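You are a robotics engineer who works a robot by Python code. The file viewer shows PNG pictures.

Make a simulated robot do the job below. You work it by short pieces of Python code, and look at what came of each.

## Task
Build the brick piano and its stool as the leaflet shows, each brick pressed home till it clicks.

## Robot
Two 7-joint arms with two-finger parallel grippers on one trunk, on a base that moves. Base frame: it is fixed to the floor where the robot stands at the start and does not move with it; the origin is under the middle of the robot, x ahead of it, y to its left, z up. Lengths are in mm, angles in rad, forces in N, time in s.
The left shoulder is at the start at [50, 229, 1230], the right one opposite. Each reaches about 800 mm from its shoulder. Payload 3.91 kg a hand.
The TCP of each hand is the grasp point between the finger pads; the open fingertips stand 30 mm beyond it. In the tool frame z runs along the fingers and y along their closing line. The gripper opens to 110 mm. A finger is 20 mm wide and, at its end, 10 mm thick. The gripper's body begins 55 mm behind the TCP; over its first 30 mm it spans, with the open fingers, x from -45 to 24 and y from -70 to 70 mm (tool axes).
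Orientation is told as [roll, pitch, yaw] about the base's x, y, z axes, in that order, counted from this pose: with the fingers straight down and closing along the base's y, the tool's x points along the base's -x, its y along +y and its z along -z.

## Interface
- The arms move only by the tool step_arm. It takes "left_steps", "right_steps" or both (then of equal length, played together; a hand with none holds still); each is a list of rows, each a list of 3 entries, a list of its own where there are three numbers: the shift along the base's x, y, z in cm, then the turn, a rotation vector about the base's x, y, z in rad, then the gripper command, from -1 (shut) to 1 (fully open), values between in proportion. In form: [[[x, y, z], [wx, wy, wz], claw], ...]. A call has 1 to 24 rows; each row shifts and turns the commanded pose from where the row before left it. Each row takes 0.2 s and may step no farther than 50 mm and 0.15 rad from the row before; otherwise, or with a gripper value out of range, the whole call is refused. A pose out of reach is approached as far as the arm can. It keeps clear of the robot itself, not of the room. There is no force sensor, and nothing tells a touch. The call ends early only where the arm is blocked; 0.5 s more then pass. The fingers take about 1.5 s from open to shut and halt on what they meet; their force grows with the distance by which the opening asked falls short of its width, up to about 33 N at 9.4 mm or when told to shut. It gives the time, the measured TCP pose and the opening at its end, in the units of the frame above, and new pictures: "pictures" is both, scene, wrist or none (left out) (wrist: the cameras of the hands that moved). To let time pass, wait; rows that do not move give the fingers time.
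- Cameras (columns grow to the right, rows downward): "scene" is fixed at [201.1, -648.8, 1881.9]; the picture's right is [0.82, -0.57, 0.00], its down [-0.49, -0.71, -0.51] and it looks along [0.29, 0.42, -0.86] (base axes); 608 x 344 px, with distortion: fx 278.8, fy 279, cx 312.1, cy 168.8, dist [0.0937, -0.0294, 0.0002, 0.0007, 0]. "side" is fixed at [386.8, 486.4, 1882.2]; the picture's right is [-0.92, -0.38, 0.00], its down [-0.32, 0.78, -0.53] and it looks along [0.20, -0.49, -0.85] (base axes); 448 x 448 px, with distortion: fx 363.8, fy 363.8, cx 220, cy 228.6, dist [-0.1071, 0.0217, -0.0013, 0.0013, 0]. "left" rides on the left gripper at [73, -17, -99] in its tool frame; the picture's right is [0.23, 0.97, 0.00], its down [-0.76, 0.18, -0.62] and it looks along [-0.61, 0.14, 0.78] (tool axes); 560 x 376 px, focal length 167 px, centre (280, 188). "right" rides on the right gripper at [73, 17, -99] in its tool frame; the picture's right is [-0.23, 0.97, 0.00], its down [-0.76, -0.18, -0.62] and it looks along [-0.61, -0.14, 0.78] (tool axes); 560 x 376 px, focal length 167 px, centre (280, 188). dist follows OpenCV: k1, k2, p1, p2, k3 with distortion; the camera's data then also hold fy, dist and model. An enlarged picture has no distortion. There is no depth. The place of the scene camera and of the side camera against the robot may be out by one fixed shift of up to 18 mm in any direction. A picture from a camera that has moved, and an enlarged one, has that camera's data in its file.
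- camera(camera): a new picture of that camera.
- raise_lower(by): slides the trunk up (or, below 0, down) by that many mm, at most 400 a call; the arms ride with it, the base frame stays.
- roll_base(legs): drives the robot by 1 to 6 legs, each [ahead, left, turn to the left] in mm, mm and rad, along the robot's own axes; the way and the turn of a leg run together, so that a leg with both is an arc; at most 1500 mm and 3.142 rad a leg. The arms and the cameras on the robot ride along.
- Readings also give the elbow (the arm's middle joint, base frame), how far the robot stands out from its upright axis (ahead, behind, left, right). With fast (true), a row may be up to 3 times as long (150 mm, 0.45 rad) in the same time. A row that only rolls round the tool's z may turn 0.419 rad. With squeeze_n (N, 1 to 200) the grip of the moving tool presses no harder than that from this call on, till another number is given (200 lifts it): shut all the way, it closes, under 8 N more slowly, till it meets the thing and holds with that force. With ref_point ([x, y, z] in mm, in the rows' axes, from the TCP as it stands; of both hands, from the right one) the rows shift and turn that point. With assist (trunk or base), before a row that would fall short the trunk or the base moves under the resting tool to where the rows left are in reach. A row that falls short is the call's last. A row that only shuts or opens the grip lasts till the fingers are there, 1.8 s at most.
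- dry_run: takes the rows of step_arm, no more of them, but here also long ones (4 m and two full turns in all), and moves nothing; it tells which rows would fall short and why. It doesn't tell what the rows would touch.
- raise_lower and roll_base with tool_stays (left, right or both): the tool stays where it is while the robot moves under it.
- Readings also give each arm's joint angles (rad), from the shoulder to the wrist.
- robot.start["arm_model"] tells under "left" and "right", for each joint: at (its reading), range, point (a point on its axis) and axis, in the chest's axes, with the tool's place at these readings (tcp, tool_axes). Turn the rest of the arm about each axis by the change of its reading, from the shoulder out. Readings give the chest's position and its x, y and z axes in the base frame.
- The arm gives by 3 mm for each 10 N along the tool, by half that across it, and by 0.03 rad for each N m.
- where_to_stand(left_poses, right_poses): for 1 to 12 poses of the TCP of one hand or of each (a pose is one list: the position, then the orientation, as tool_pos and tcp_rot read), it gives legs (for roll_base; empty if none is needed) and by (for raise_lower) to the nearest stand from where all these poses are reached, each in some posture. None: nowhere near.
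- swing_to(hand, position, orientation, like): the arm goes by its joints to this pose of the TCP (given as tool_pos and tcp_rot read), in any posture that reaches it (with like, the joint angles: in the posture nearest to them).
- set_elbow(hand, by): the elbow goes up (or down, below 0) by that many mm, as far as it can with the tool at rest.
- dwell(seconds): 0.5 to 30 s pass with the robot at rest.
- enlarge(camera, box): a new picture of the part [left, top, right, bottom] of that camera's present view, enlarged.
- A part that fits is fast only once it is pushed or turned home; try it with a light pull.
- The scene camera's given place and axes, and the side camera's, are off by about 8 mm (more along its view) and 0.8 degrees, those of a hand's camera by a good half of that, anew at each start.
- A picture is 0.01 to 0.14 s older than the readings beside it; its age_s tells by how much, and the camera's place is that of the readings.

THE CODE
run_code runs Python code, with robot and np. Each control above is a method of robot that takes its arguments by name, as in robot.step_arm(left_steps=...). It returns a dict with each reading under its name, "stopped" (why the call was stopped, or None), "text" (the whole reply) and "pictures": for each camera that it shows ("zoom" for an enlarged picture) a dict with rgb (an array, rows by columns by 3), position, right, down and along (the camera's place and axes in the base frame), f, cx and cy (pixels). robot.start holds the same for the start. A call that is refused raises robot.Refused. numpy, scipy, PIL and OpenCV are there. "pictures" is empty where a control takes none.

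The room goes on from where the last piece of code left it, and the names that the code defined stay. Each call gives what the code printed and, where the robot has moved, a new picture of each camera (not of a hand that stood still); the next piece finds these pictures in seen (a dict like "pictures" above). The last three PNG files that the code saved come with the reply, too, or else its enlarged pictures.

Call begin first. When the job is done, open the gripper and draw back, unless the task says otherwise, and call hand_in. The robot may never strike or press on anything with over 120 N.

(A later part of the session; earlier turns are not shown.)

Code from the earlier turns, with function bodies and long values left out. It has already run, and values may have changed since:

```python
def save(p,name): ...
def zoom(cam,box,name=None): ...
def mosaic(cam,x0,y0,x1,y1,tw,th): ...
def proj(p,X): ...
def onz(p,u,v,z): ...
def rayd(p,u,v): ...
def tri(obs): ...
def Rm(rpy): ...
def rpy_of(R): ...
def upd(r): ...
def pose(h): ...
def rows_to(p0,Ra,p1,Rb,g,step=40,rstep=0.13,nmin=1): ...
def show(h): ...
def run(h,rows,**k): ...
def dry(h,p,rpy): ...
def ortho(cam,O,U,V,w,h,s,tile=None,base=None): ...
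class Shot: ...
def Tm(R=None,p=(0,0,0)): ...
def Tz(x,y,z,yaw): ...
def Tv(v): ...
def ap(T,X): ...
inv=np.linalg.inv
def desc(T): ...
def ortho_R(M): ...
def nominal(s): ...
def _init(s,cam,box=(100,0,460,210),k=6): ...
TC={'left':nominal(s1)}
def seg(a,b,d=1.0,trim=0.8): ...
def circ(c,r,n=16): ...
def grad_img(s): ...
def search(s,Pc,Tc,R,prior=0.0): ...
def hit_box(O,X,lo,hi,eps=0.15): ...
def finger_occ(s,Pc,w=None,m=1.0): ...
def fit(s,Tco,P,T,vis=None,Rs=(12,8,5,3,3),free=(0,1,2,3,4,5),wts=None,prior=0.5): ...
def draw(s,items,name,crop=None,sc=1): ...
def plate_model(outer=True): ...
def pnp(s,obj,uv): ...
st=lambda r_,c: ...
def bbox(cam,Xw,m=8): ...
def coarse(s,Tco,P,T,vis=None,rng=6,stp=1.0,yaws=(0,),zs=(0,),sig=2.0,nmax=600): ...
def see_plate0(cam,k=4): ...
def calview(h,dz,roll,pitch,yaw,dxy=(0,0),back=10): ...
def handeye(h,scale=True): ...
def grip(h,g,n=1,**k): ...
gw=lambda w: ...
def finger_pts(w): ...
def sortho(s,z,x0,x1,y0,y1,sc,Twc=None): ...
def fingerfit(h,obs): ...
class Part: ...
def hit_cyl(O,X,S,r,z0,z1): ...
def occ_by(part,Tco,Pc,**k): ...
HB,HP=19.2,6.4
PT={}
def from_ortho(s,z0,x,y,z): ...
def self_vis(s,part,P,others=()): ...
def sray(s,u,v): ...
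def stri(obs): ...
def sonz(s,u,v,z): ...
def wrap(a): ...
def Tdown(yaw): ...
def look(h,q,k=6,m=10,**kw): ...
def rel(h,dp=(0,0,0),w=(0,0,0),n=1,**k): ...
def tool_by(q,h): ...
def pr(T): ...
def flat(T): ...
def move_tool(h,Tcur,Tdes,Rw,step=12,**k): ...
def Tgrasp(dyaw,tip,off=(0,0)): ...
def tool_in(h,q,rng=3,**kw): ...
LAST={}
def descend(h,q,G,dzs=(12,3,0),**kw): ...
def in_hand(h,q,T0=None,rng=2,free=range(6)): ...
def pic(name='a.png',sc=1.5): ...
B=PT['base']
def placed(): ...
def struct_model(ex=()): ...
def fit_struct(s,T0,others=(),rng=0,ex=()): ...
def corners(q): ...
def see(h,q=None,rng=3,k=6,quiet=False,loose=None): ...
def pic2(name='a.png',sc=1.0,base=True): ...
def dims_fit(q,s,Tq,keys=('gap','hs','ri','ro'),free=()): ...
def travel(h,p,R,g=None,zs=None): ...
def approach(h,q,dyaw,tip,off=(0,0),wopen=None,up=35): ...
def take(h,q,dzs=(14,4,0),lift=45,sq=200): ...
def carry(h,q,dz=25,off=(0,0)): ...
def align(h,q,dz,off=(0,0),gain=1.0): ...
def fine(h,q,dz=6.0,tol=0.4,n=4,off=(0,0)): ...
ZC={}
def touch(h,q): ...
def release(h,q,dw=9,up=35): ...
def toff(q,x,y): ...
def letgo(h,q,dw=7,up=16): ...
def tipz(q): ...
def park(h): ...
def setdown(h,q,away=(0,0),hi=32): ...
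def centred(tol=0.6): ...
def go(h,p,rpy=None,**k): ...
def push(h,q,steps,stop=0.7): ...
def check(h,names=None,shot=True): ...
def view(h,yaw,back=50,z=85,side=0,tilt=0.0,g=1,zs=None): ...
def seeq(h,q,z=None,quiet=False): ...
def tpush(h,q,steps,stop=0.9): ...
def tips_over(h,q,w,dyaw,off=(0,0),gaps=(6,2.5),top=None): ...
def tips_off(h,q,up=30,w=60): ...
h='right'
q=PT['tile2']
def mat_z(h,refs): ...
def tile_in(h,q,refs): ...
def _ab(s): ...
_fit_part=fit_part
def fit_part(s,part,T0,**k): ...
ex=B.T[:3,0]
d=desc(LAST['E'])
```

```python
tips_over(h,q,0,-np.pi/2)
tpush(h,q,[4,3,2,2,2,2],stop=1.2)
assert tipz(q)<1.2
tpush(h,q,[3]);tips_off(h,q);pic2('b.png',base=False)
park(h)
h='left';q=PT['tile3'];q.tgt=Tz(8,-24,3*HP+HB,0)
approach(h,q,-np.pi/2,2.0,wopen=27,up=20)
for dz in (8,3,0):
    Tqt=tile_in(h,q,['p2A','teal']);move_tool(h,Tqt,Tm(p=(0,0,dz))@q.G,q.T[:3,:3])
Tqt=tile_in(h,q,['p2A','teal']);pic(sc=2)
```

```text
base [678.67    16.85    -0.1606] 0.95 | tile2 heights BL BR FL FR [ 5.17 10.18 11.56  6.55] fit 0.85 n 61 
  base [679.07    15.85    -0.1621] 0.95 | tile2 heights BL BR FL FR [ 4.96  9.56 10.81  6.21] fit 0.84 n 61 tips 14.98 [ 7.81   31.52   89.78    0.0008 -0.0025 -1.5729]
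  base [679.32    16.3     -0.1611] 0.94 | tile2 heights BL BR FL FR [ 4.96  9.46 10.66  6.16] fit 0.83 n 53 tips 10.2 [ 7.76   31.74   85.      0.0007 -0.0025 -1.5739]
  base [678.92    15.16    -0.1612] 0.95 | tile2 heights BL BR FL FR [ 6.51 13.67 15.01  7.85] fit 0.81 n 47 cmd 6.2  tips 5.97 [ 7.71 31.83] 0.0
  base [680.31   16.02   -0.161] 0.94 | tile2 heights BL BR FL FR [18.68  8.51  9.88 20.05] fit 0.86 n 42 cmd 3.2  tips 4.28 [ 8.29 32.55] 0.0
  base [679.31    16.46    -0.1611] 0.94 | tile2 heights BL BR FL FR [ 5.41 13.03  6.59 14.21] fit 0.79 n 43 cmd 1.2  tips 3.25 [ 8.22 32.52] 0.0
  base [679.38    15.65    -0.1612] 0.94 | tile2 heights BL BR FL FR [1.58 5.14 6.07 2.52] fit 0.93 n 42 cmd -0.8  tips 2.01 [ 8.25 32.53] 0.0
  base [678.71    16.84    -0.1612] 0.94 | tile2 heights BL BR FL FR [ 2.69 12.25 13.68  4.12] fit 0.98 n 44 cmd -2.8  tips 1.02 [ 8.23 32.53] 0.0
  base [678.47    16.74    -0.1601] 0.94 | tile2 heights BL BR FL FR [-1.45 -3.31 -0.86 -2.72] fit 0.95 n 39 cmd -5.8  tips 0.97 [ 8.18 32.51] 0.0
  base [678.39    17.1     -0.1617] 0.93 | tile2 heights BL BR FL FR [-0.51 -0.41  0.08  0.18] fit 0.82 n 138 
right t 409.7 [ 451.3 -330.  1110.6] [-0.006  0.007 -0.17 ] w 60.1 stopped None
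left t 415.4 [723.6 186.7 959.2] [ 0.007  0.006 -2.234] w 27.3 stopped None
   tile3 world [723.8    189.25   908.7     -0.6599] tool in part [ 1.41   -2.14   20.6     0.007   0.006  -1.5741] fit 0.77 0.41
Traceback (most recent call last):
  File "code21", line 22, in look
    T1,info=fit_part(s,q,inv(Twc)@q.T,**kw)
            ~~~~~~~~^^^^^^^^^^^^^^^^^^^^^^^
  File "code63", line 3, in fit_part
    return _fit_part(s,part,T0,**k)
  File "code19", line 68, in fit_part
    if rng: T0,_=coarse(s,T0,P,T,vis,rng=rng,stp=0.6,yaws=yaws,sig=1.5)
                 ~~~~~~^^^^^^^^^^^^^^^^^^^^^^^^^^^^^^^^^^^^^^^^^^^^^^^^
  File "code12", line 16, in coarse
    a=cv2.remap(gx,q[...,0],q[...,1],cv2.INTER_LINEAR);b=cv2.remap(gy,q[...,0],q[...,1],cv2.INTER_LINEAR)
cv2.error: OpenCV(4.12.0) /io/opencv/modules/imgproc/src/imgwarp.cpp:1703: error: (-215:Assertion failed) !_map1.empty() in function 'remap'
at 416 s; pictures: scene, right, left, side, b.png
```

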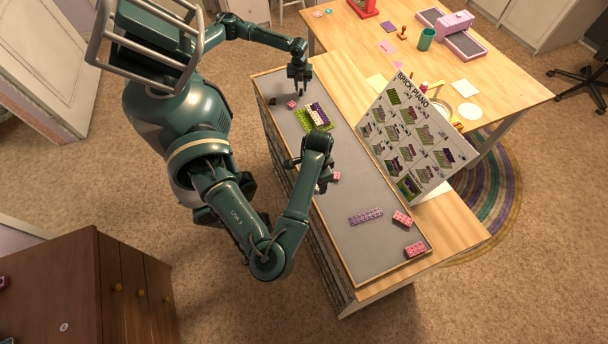

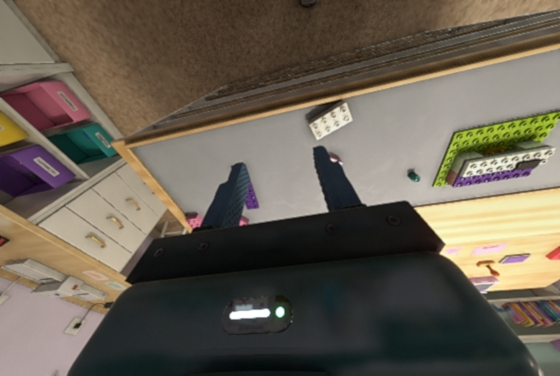

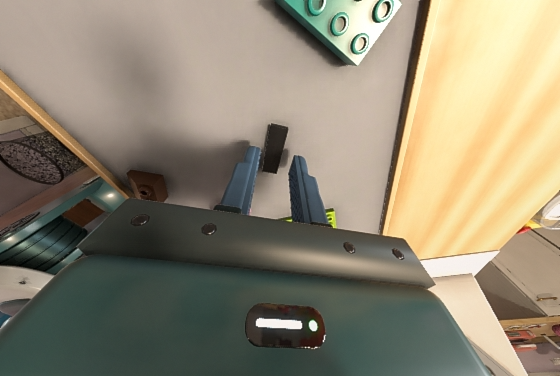

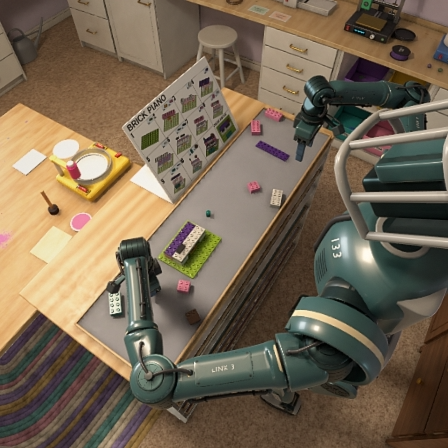

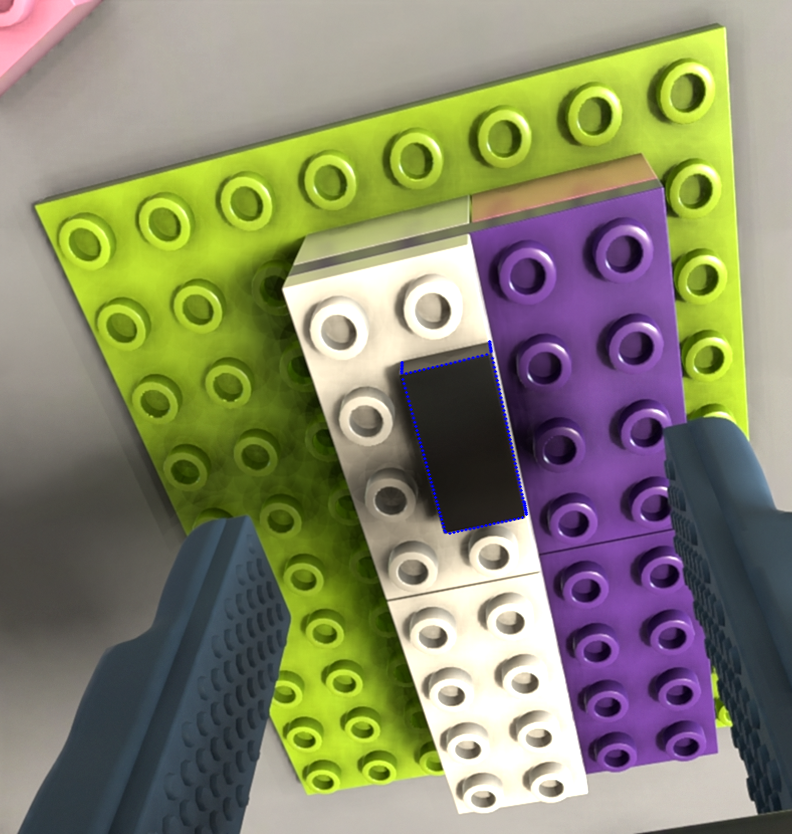

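```python
for dz in (8,3,0):
    Tqt=tile_in(h,q,['teal']);move_tool(h,Tqt,Tm(p=(0,0,dz))@q.G,q.T[:3,:3])
Tqt=tile_in(h,q,['teal']);pic(sc=2);show(h)
```

```text
teal [796.92   260.45   906.48    -0.       0.       0.5961] 0.8 0.24 241
   tile3 world [723.03   188.18   906.48    -0.6539] tool in part [ 1.35   -0.83   22.82    0.007   0.006  -1.5801] fit 0.74 0.7
   teal [796.77   260.8    907.18     0.       0.       0.5957] 0.8 0.31 342
   tile3 world [723.51   188.73   907.18    -0.6637] tool in part [-0.76    0.63   10.22   -0.001  -0.002  -1.5703] fit 0.88 0.52
   teal [795.17   259.84   905.97    -0.       0.       0.5951] 0.83 0.48 327
   tile3 world [721.64   187.79   905.97    -0.6547] tool in part [ 0.67    1.03    4.93   -0.003  -0.002  -1.5793] fit 0.79 0.59
   teal [795.74   261.89   905.55    -0.       0.       0.6002] 0.85 0.16 241
   tile3 world [722.08   189.3    905.55    -0.6497] tool in part [-0.28   -0.59    2.35   -0.001   0.006  -1.5723] fit 0.78 0.71
left t 417.6 [721.5 189.  937.9] [-0.001  0.006 -2.222] w 27.3 stopped None
at 418 s; pictures: scene, left, side, a.png
```

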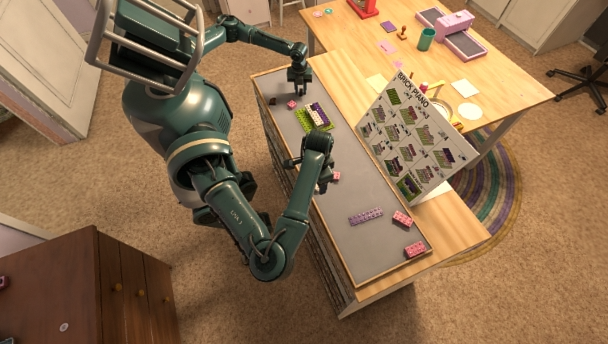

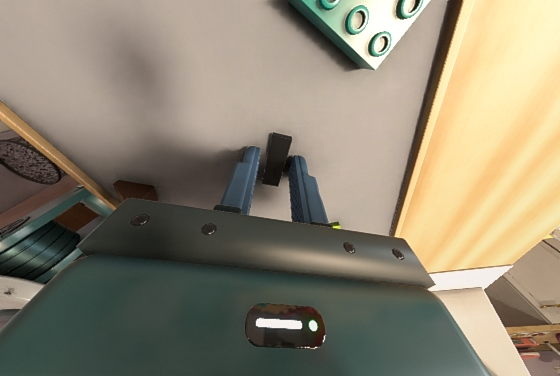

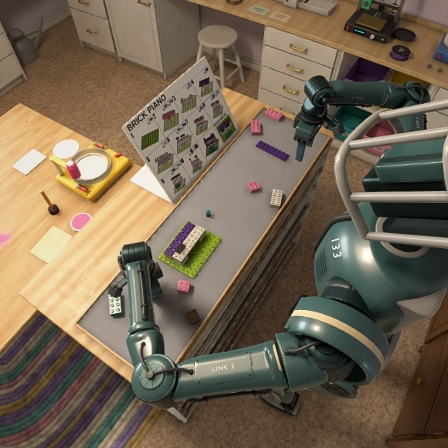

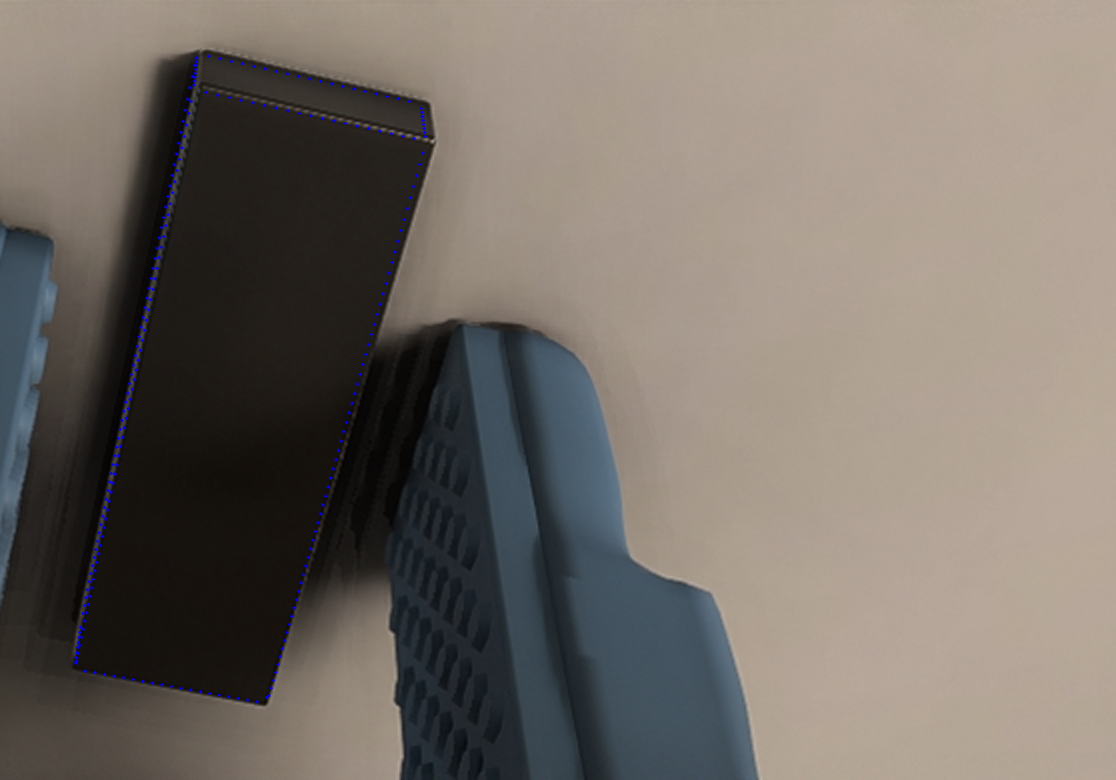

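```python
t=PT['teal'];P,T,K=t.edges();s=Shot(h,bbox(h,ap(t.T,P),5),6);Twc=s.Twt@TC[h]
for z in (905.5,906.5,907.5,908.5):
    T0=t.T.copy();T0[:3,3]=(795.7,261,z)
    T1,info=fit_part(s,t,inv(Twc)@T0,rng=3,Rs=(10,8,5,3,2,2));print(z,desc(Twc@T1),round(info['inl'],2),round(info['mad'],2))
draw(s,[(ap(T1,info['Pv']),(0,0,255))],'b.png',sc=1.5)
for z in (905.5,907,908.5):
    q.T[2,3]=z;tool_in(h,q,Rs=(8,5,3,2,2))
pic(sc=2)
```

```text
905.5 [795.75   261.88   905.53    -0.       0.       0.6001] 0.81 0.18
906.5 [795.74   261.88   905.54    -0.       0.       0.6001] 0.82 0.2
907.5 [795.75   261.88   905.53    -0.       0.       0.6001] 0.83 0.18
908.5 [795.74   261.88   905.54     0.       0.       0.6001] 0.82 0.19
   tile3 world [722.86   191.2    910.58    -0.6614] tool in part [ 0.28   -2.57   -2.68   -0.001   0.006  -1.5606] fit 0.68 0.46
   tile3 world [722.85   191.2    910.56    -0.6614] tool in part [ 0.29   -2.57   -2.66   -0.001   0.006  -1.5606] fit 0.67 0.48
   tile3 world [722.85   191.2    910.57    -0.6615] tool in part [ 0.29   -2.57   -2.67   -0.001   0.006  -1.5605] fit 0.66 0.48
at 418 s; pictures: b.png, a.png
```

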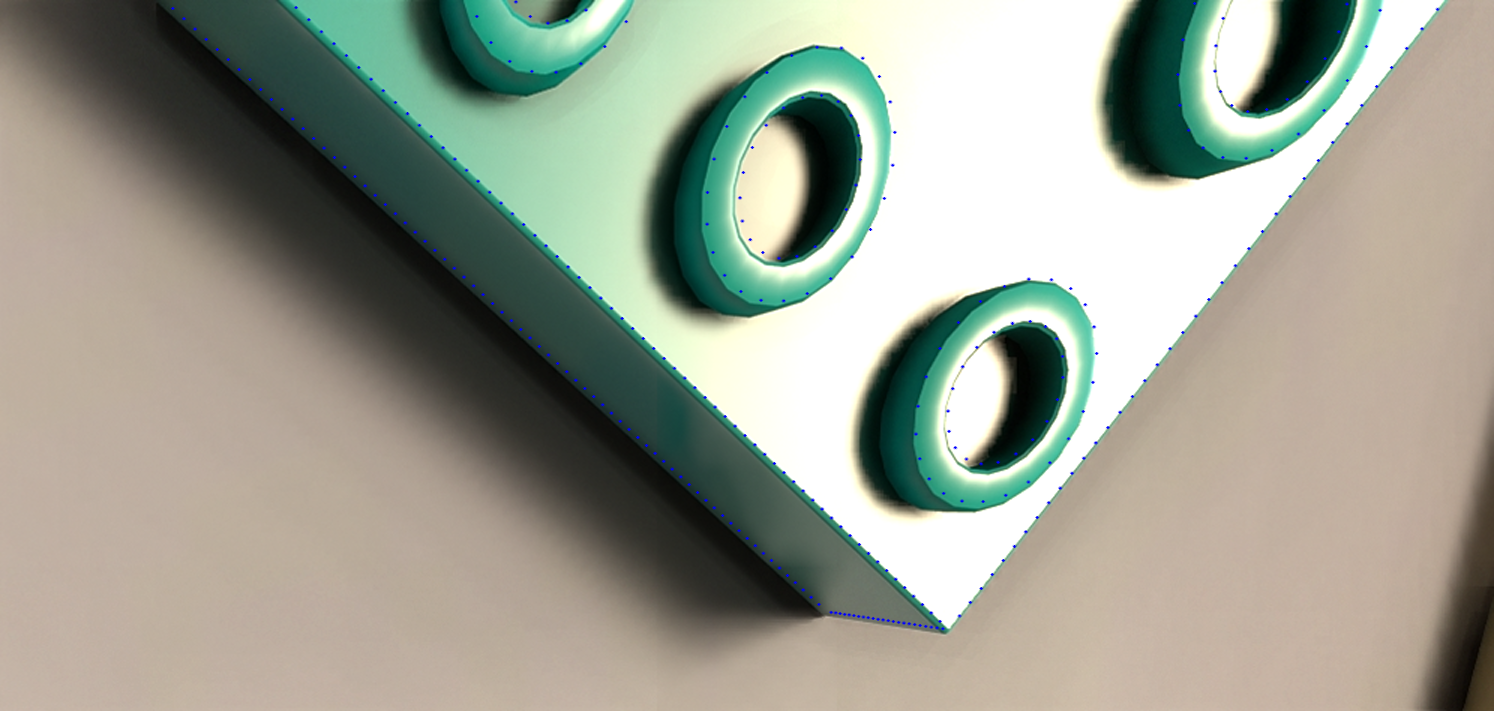

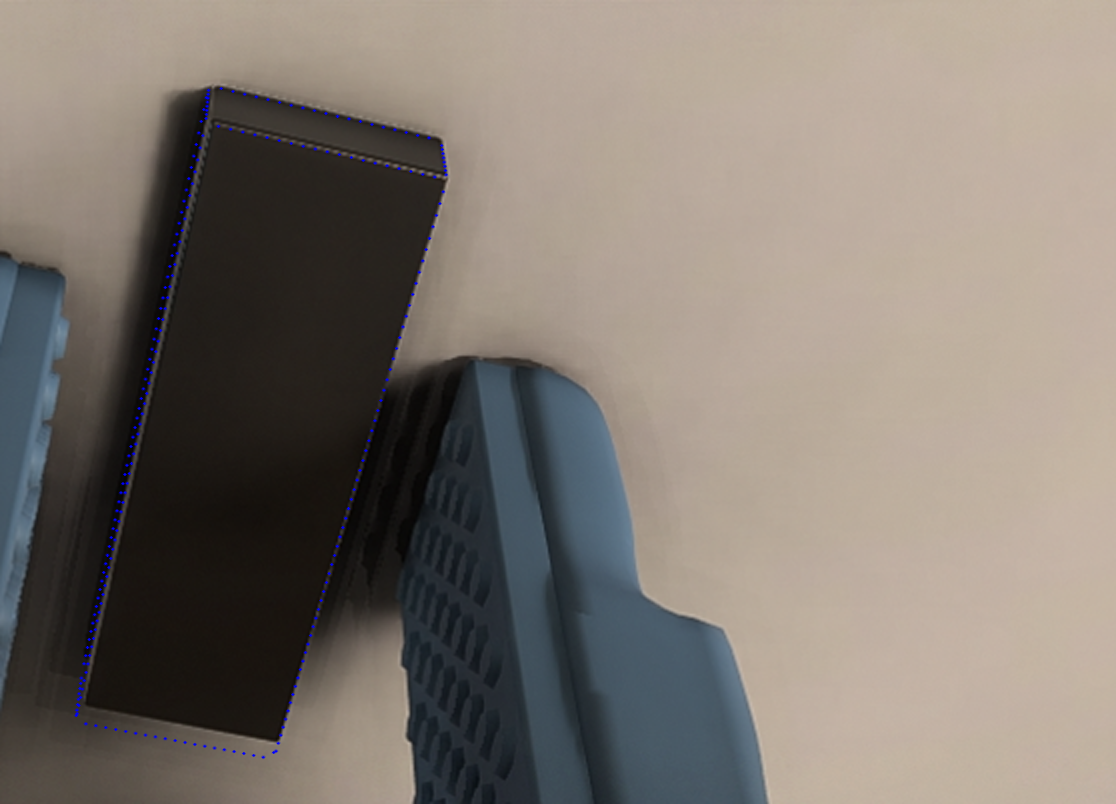

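```python
q.T=Tz(722.1,189.5,906.1,-0.655)
Tqt=tool_in(h,q,free=(0,1,5))[0];d=pr(Tqt)
grip(h,-1,2);show(h)
q.Ttq=inv(Tm(Rm([0,0,-np.pi/2]),[0,d[1],31.8]));q.free=(1,)
rel(h,(0,0,8),n=2);rel(h,(0,0,30),n=3);in_hand(h,q);pic('a.png',2.5);T_a=q.Ttq.copy()
q.free=(0,1,2);in_hand(h,q);pic('b.png',2.5)
```

```text
tile3 world [722.23   189.51   906.1     -0.6538] tool in part [-0.27   -0.85    1.8    -0.001   0.006  -1.5682] fit 0.82 0.42
left t 418.6 [721.5 189.2 938. ] [-0.001  0.006 -2.222] w 14.7 stopped None
  held tile3 tool in part [-0.     -0.5     1.8     0.      0.     -1.5708] w 14.7 fit 0.71 0.95
  held tile3 tool in part [ 0.06   -0.82    1.08   -0.      0.     -1.5708] w 14.7 fit 0.94 0.48
at 421 s; pictures: scene, left, side, a.png, b.png
```

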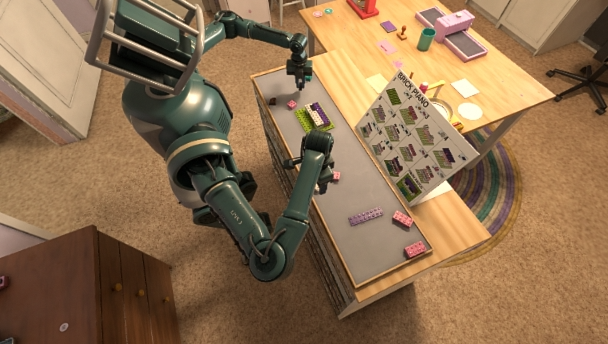

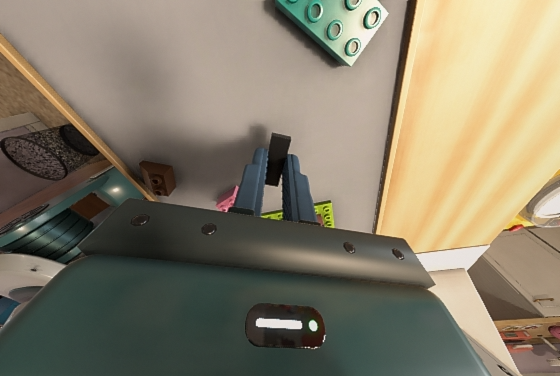

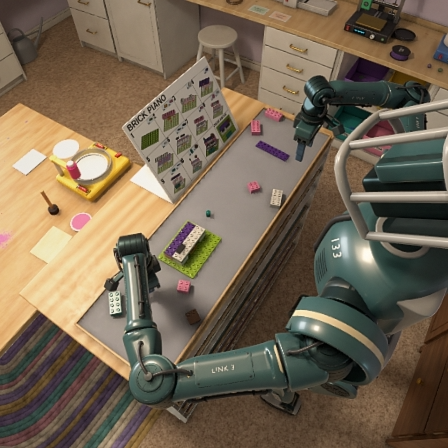

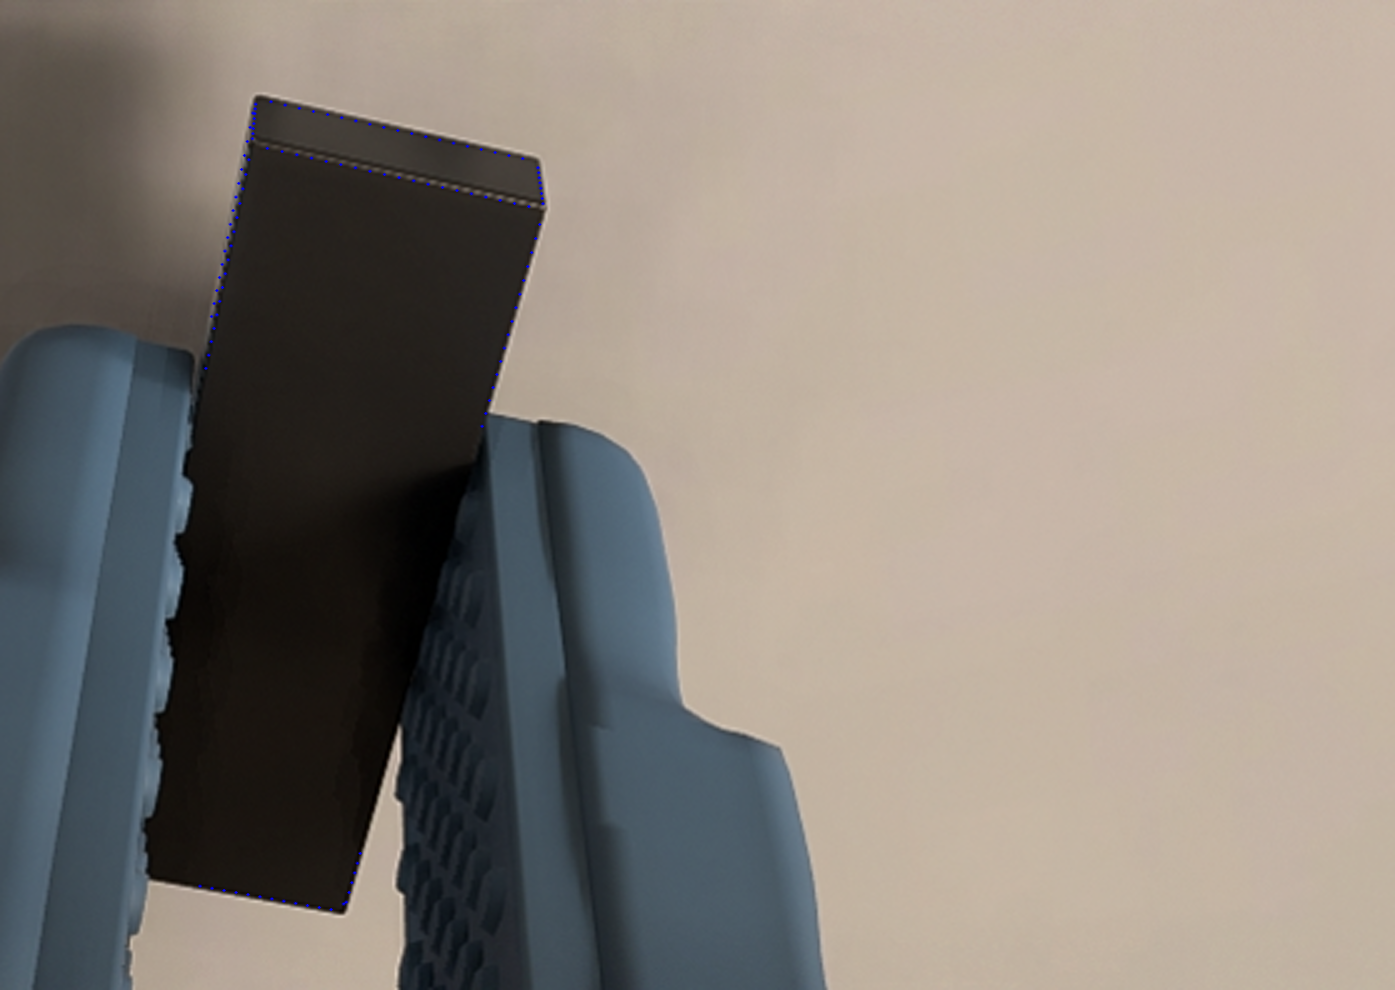

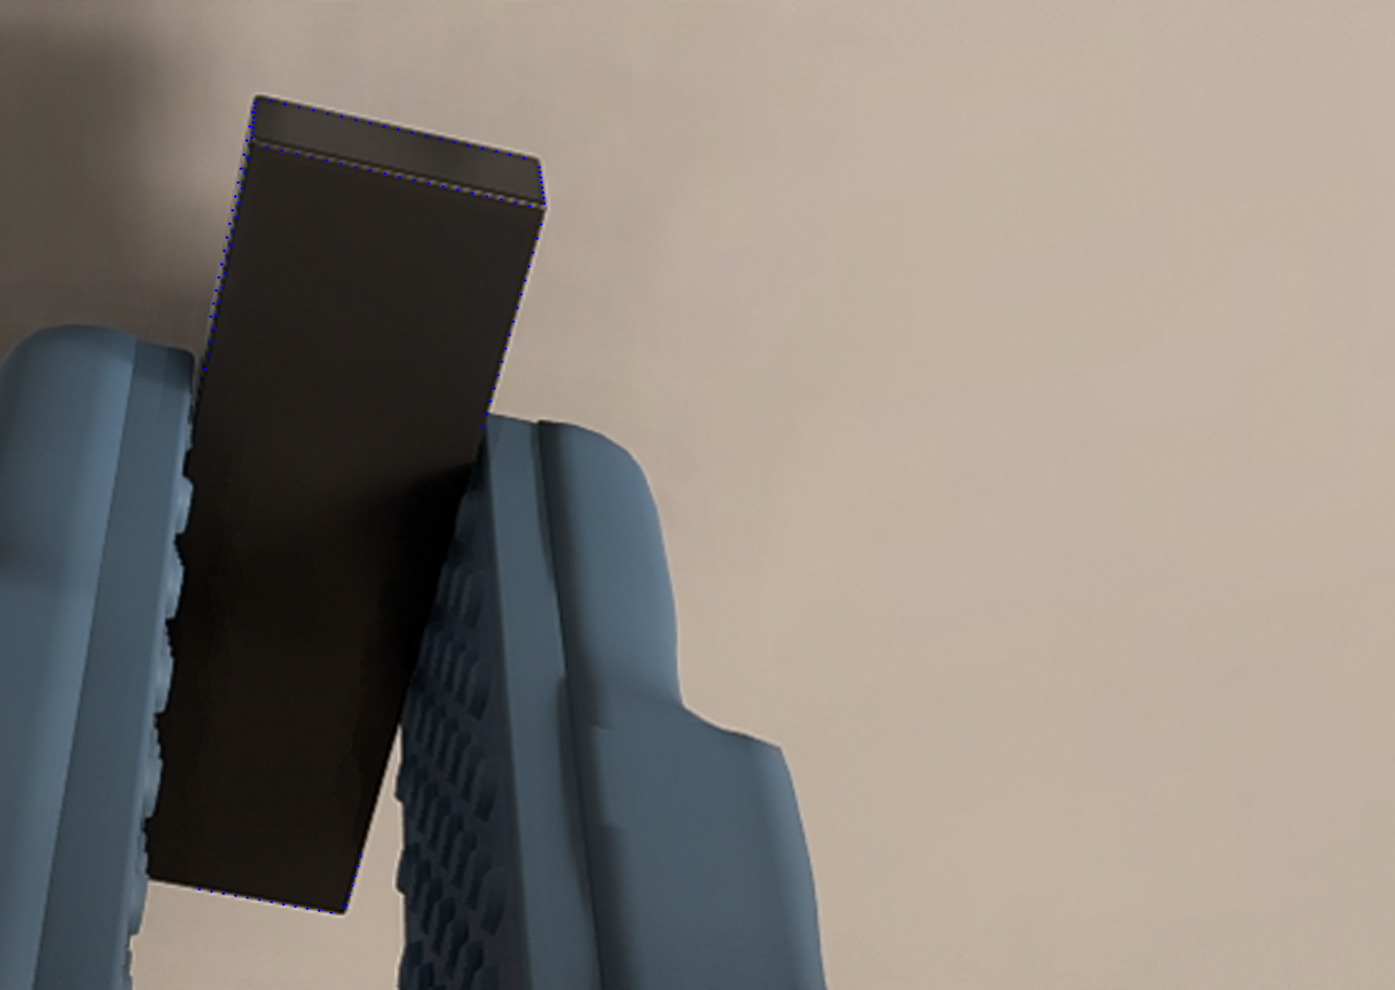

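```python
q.Ttq=inv(Tm(Rm([0,0,-np.pi/2]),[0.03,-0.65,31.5]));q.free=(1,)
def fine(h,q,dz=6.0,tol=0.55,n=7,off=(0,0)):
    for i in range(n):
        align(h,q,dz+0.0,off,gain=1.0 if i==0 else 0.5);d=desc(LAST['E'])
        if np.hypot(d[0]-off[0],d[1]-off[1])<tol and abs(d[5])<0.007 and d[2]<dz+1.2: break
def touch(h,q,more=2.0):
    ZC[h]=LAST['E'][2,3];push(h,q,[ZC[h]-2.0]+([more] if more else []))
carry(h,q,24);align(h,q,14);align(h,q,8.5);fine(h,q,6);touch(h,q,0);print(pr(inv(q.Ttq)));pic2()
```

```text
left t 424.6 [ 682.2   -7.5 1001.1] [ 0.006  0.003 -1.736] w 14.7 stopped None
  base [679.33    16.66   907.51    -0.1585] fit 0.95/0.28 | tile3 err [-1.02    1.89   23.72    0.0012 -0.0033 -0.0067] fit 0.79/0.86 tip 1.50 w 14.7
  base [678.81    17.16   907.69    -0.1579] fit 0.94/0.30 | tile3 err [-0.46   -0.13   14.41    0.0017 -0.0024  0.0017] fit 0.72/0.93 tip 1.50 w 14.7
  base [679.33    16.44   907.64    -0.1592] fit 0.94/0.31 | tile3 err [-0.68    0.05    7.8    -0.0025  0.0096  0.0019] fit 0.72/0.91 tip 1.50 w 14.7
  base [679.58    16.94   907.37    -0.1599] fit 0.93/0.31 | tile3 err [ 0.15   -0.41    6.96    0.0023 -0.0024  0.0016] fit 0.74/0.95 tip 1.50 w 14.7
cmd 2.0   base [680.68    16.29   907.47    -0.1594] fit 0.93/0.32 | tile3 err [ 0.58    0.61    3.32    0.0017 -0.0008  0.0012] fit 0.70/0.91 tip 1.50 w 14.7
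[ 0.03   -1.1    31.5    -0.      0.     -1.5708]
at 427 s; pictures: scene, left, side, a.png
```

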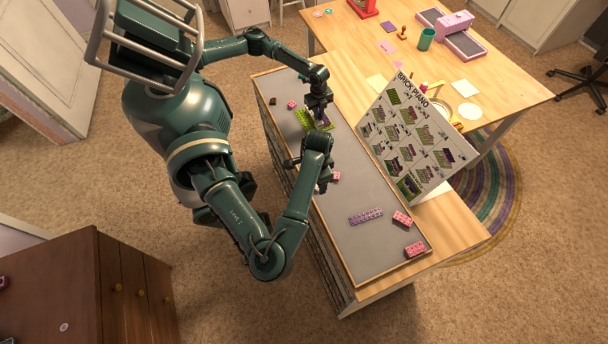

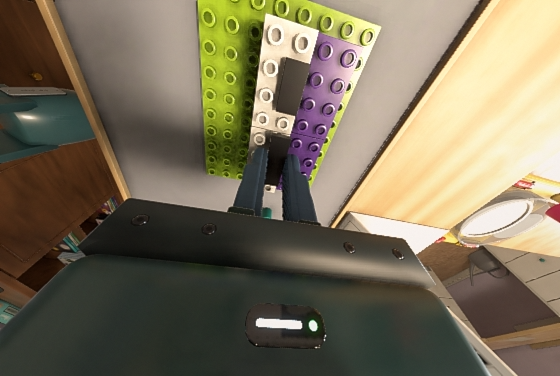

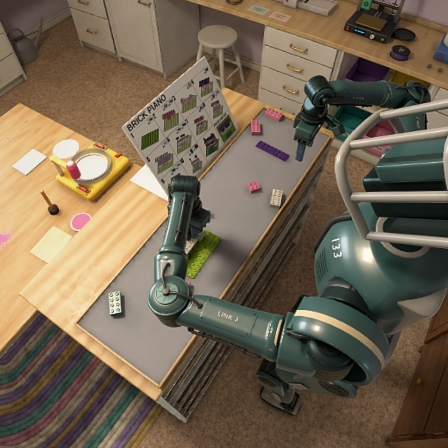

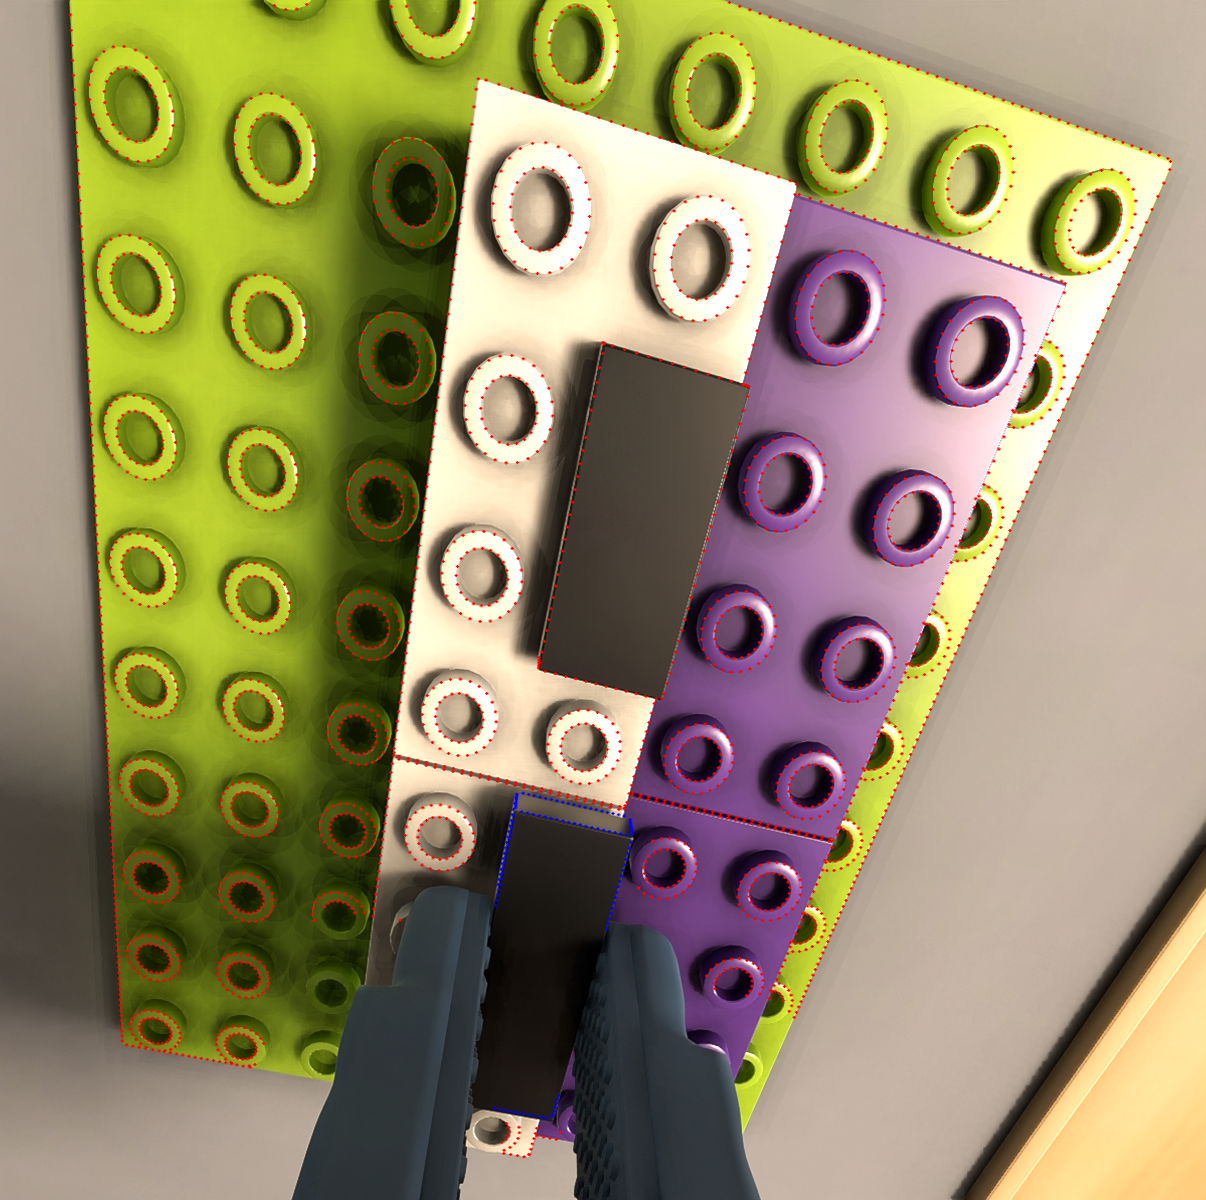

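```python
q.free=(0,1,5);letgo(h,q,dw=6,up=14);pic2(base=False)
```

```text
left t 429.7 [684.5 -10.  995.9] [ 0.002  0.001 -1.736] w 21.6 stopped None
  base [680.31    15.49   908.83    -0.1586] fit 0.95/0.31 | tile3 err [ 0.67    0.24    3.32    0.0016 -0.0009  0.0368] fit 0.83/0.37
at 430 s; pictures: scene, left, side, a.png
```

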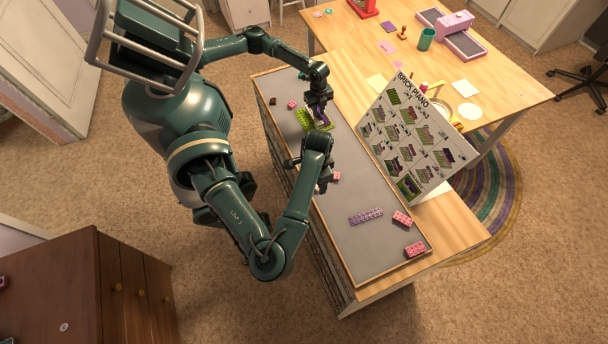

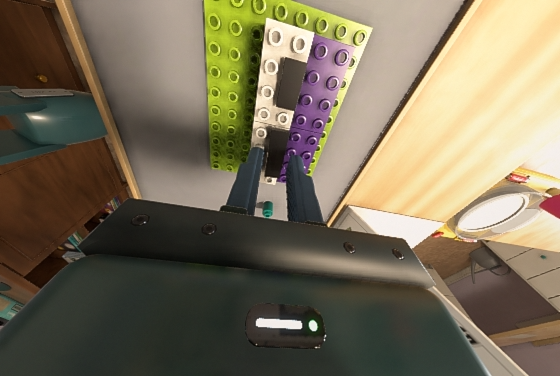

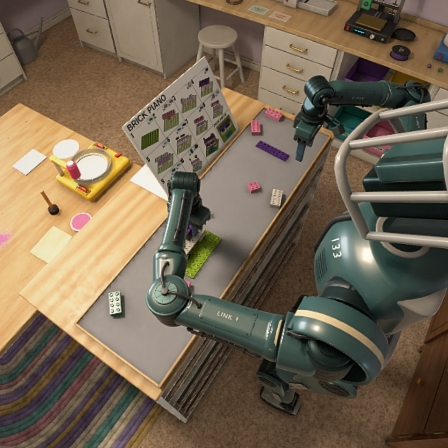

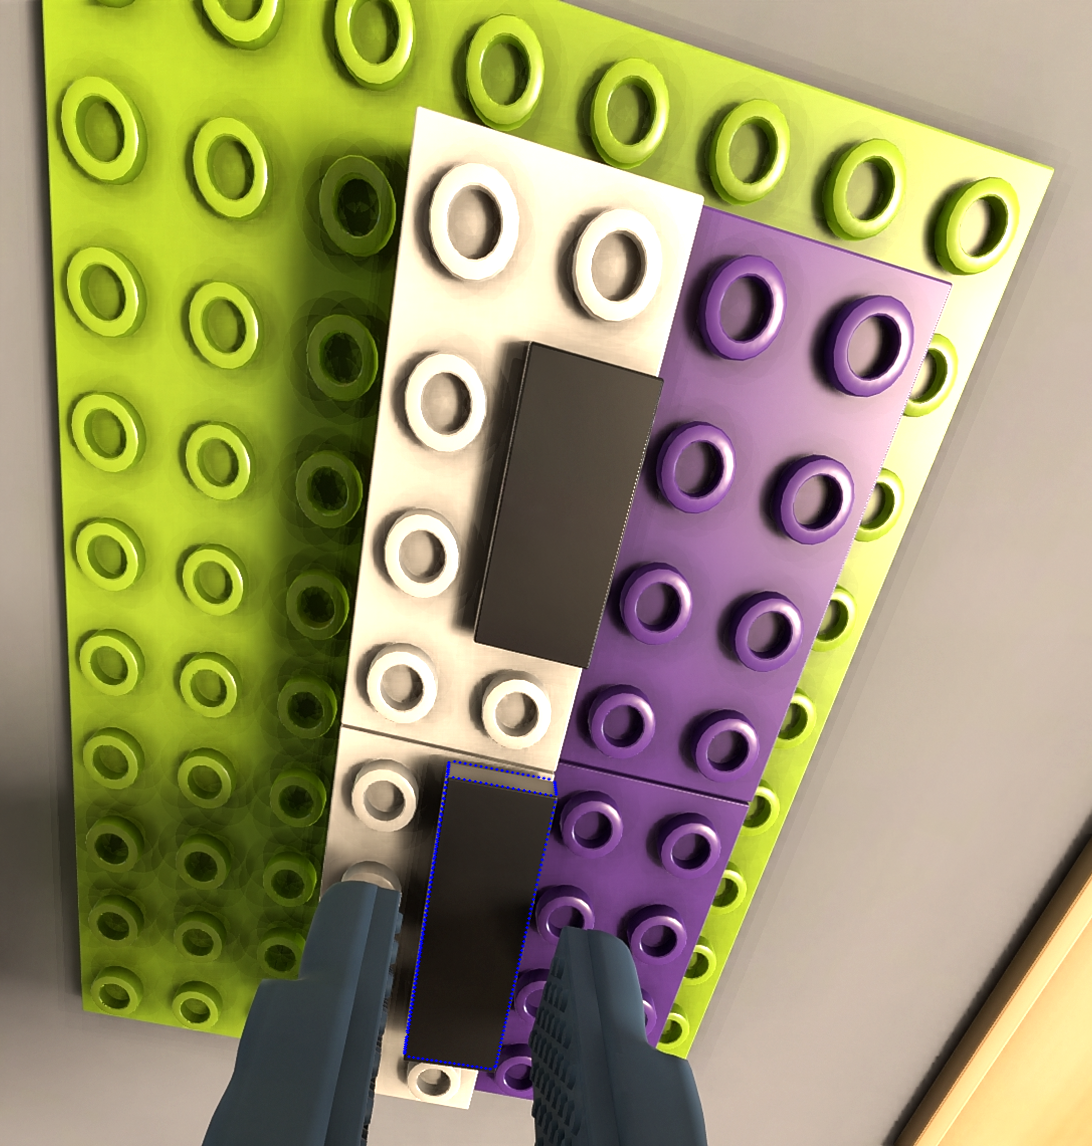

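```python
P,T,K=q.edges();Tq0=LAST['Tb']@q.tgt@Tm(p=(0,0,3.5));m=self_vis(LAST['s'],q,P)(Tq0)
draw(LAST['s'],[(ap(Tq0,P[m]),(255,0,0))],'a.png',(360,730,620,1120),3.5)
q.free=None;T1,iq=fit_part(LAST['s'],q,LAST['Tq'],rng=0,free=range(6),Rs=(5,3,2,2));print(desc(inv(q.tgt)@inv(LAST['Tb'])@T1),iq['inl'])
```

```text
[ 0.46    0.19    3.98   -0.0179  0.0267  0.0351] 0.8185328185328186
at 430 s; pictures: a.png
```

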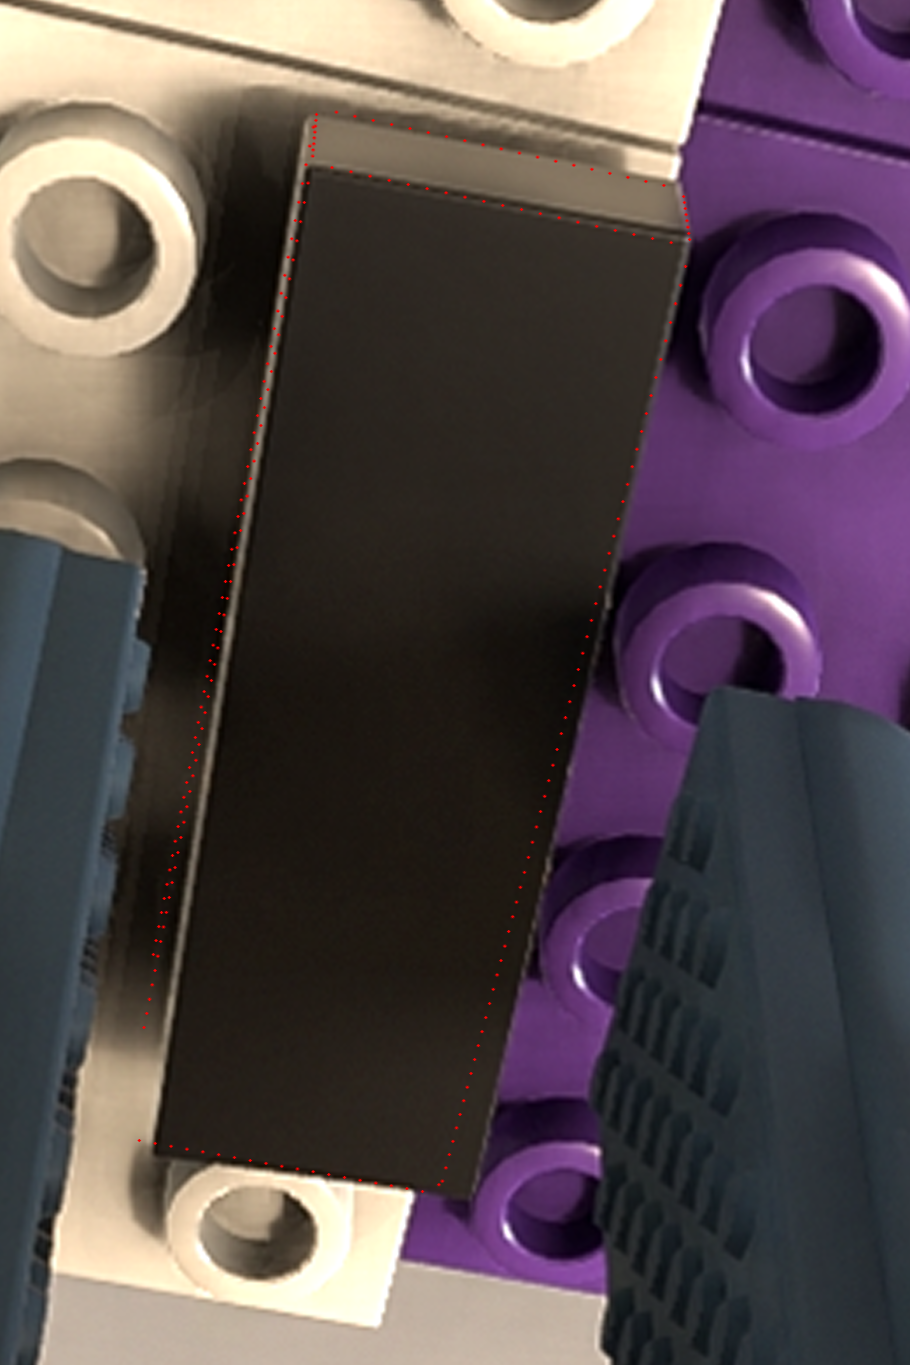

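```python
q.free=(0,1,5)
def tool_to(h,q,pos,dyaw,n=1,tol=0.35):
    for i in range(n):
        Td=Tm(Rm([0,0,dyaw]),pos);Tc=LAST['Tbt']
        if i>0: Td[:2,3]=Tc[:2,3]+0.5*(Td[:2,3]-Tc[:2,3])
        move_tool(h,Tc,Td,B.T[:3,:3]);see(h,q,loose=q.tgt@LAST['E'],quiet=True);print(pr(LAST['Tbt']),desc(LAST['E']))
        e=LAST['Tbt'][:3,3]-pos
        if abs(e[0])<tol and abs(e[1])<1 and abs(e[2])<0.7: break
tool_to(h,q,np.array([7.8,-25,38.4+9+30]),-np.pi/2)
tool_to(h,q,np.array([7.8,-25,38.4+6.0+30]),-np.pi/2,n=5)
```

```text
[  7.24   -24.96    77.43     0.0006   0.0015  -1.5687] [ 0.68    0.24    3.32    0.0016 -0.0009  0.0379]
[  8.08   -25.13    74.39     0.0009   0.0017  -1.5683] [ 0.68    0.24    3.32    0.0016 -0.0009  0.0374]
at 431 s; pictures: scene, left, side, 3143_zoom.png, 3144_zoom.png, 3145_zoom.png
```

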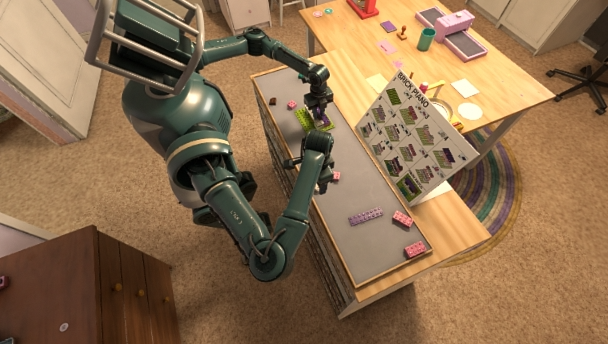

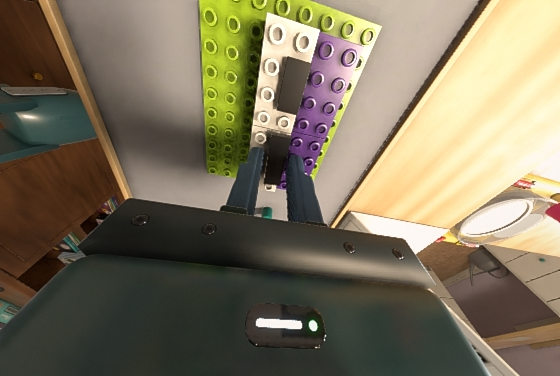

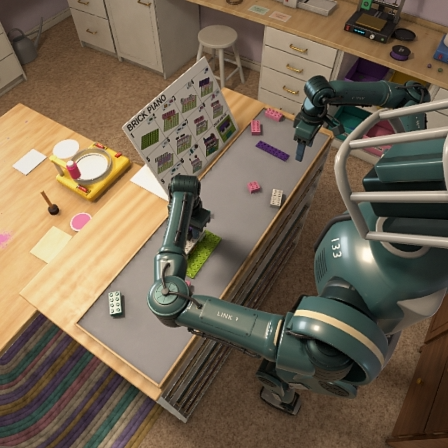

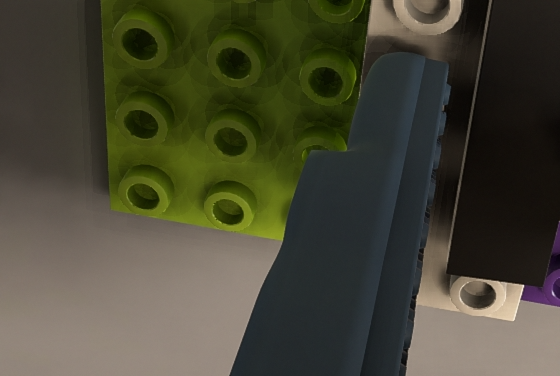

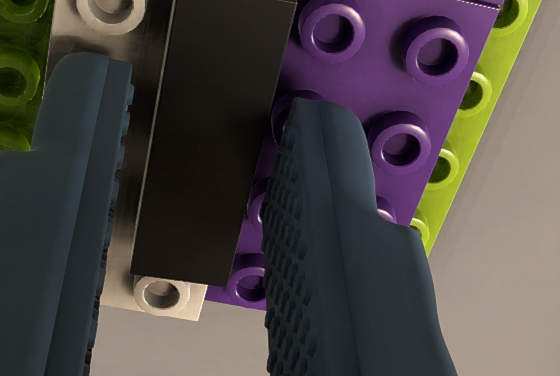

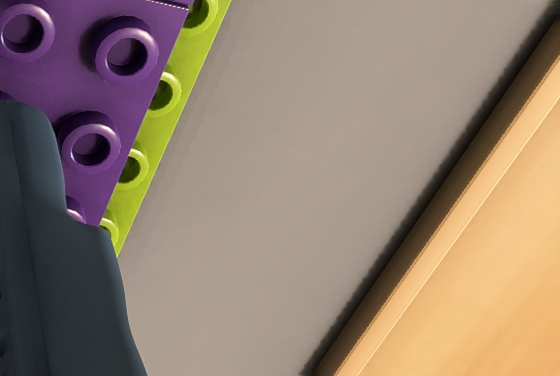

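```python
grip(h,-1,1,squeeze_n=12);show(h)
see(h,q,loose=q.tgt@Tm(p=(0,0,3.8)));print(pr(LAST['Tbt']))
rel(h,(0,0,-1.2));see(h,q,loose=q.tgt@Tm(p=(0,0,3.3)));print(pr(LAST['Tbt']))
grip(h,gw(22),2,squeeze_n=200);see(h,q,loose=q.tgt@Tm(p=(0,0,3.4)));print(pr(LAST['Tbt']))
rel(h,(0,0,14),n=3);see(h,q,loose=q.tgt@Tm(p=(0,0,3.4)))
Tq0=LAST['Tb']@q.tgt@Tm(p=(0,0,3.5));m=self_vis(LAST['s'],q,P)(Tq0);uv=LAST['s'].px(ap(Tq0,P))
draw(LAST['s'],[(ap(Tq0,P[m]),(255,0,0))],'a.png',(*(uv.min(0)-40),*(uv.max(0)+40)),3);
```

```text
left t 432.0 [683.2  -8.7 981.1] [ 0.002  0.001 -1.729] w 15.1 stopped None
  base [679.33    17.35   906.74    -0.1604] fit 0.93/0.31 | tile3 err [0.03   0.38   3.8    0.     0.     0.0103] fit 0.72/0.63
[  8.06   -25.16    74.33     0.001    0.0018  -1.5686]
  base [680.57    15.77   907.23    -0.1605] fit 0.93/0.32 | tile3 err [ 0.03    0.36    3.3    -0.      0.      0.0106] fit 0.71/0.64
[  8.04   -25.17    73.85     0.0021   0.0018  -1.5685]
  base [679.53    15.92   907.43    -0.1603] fit 0.93/0.32 | tile3 err [-0.07    0.4     3.4    -0.      0.      0.0048] fit 0.77/0.61
[  8.01   -25.2     73.25     0.0018   0.0016  -1.5687]
  base [679.33  16.89 908.04  -0.16] fit 0.95/0.30 | tile3 err [-0.04    0.38    3.4     0.      0.      0.0055] fit 0.74/0.63
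at 434 s; pictures: scene, left, side, a.png
```

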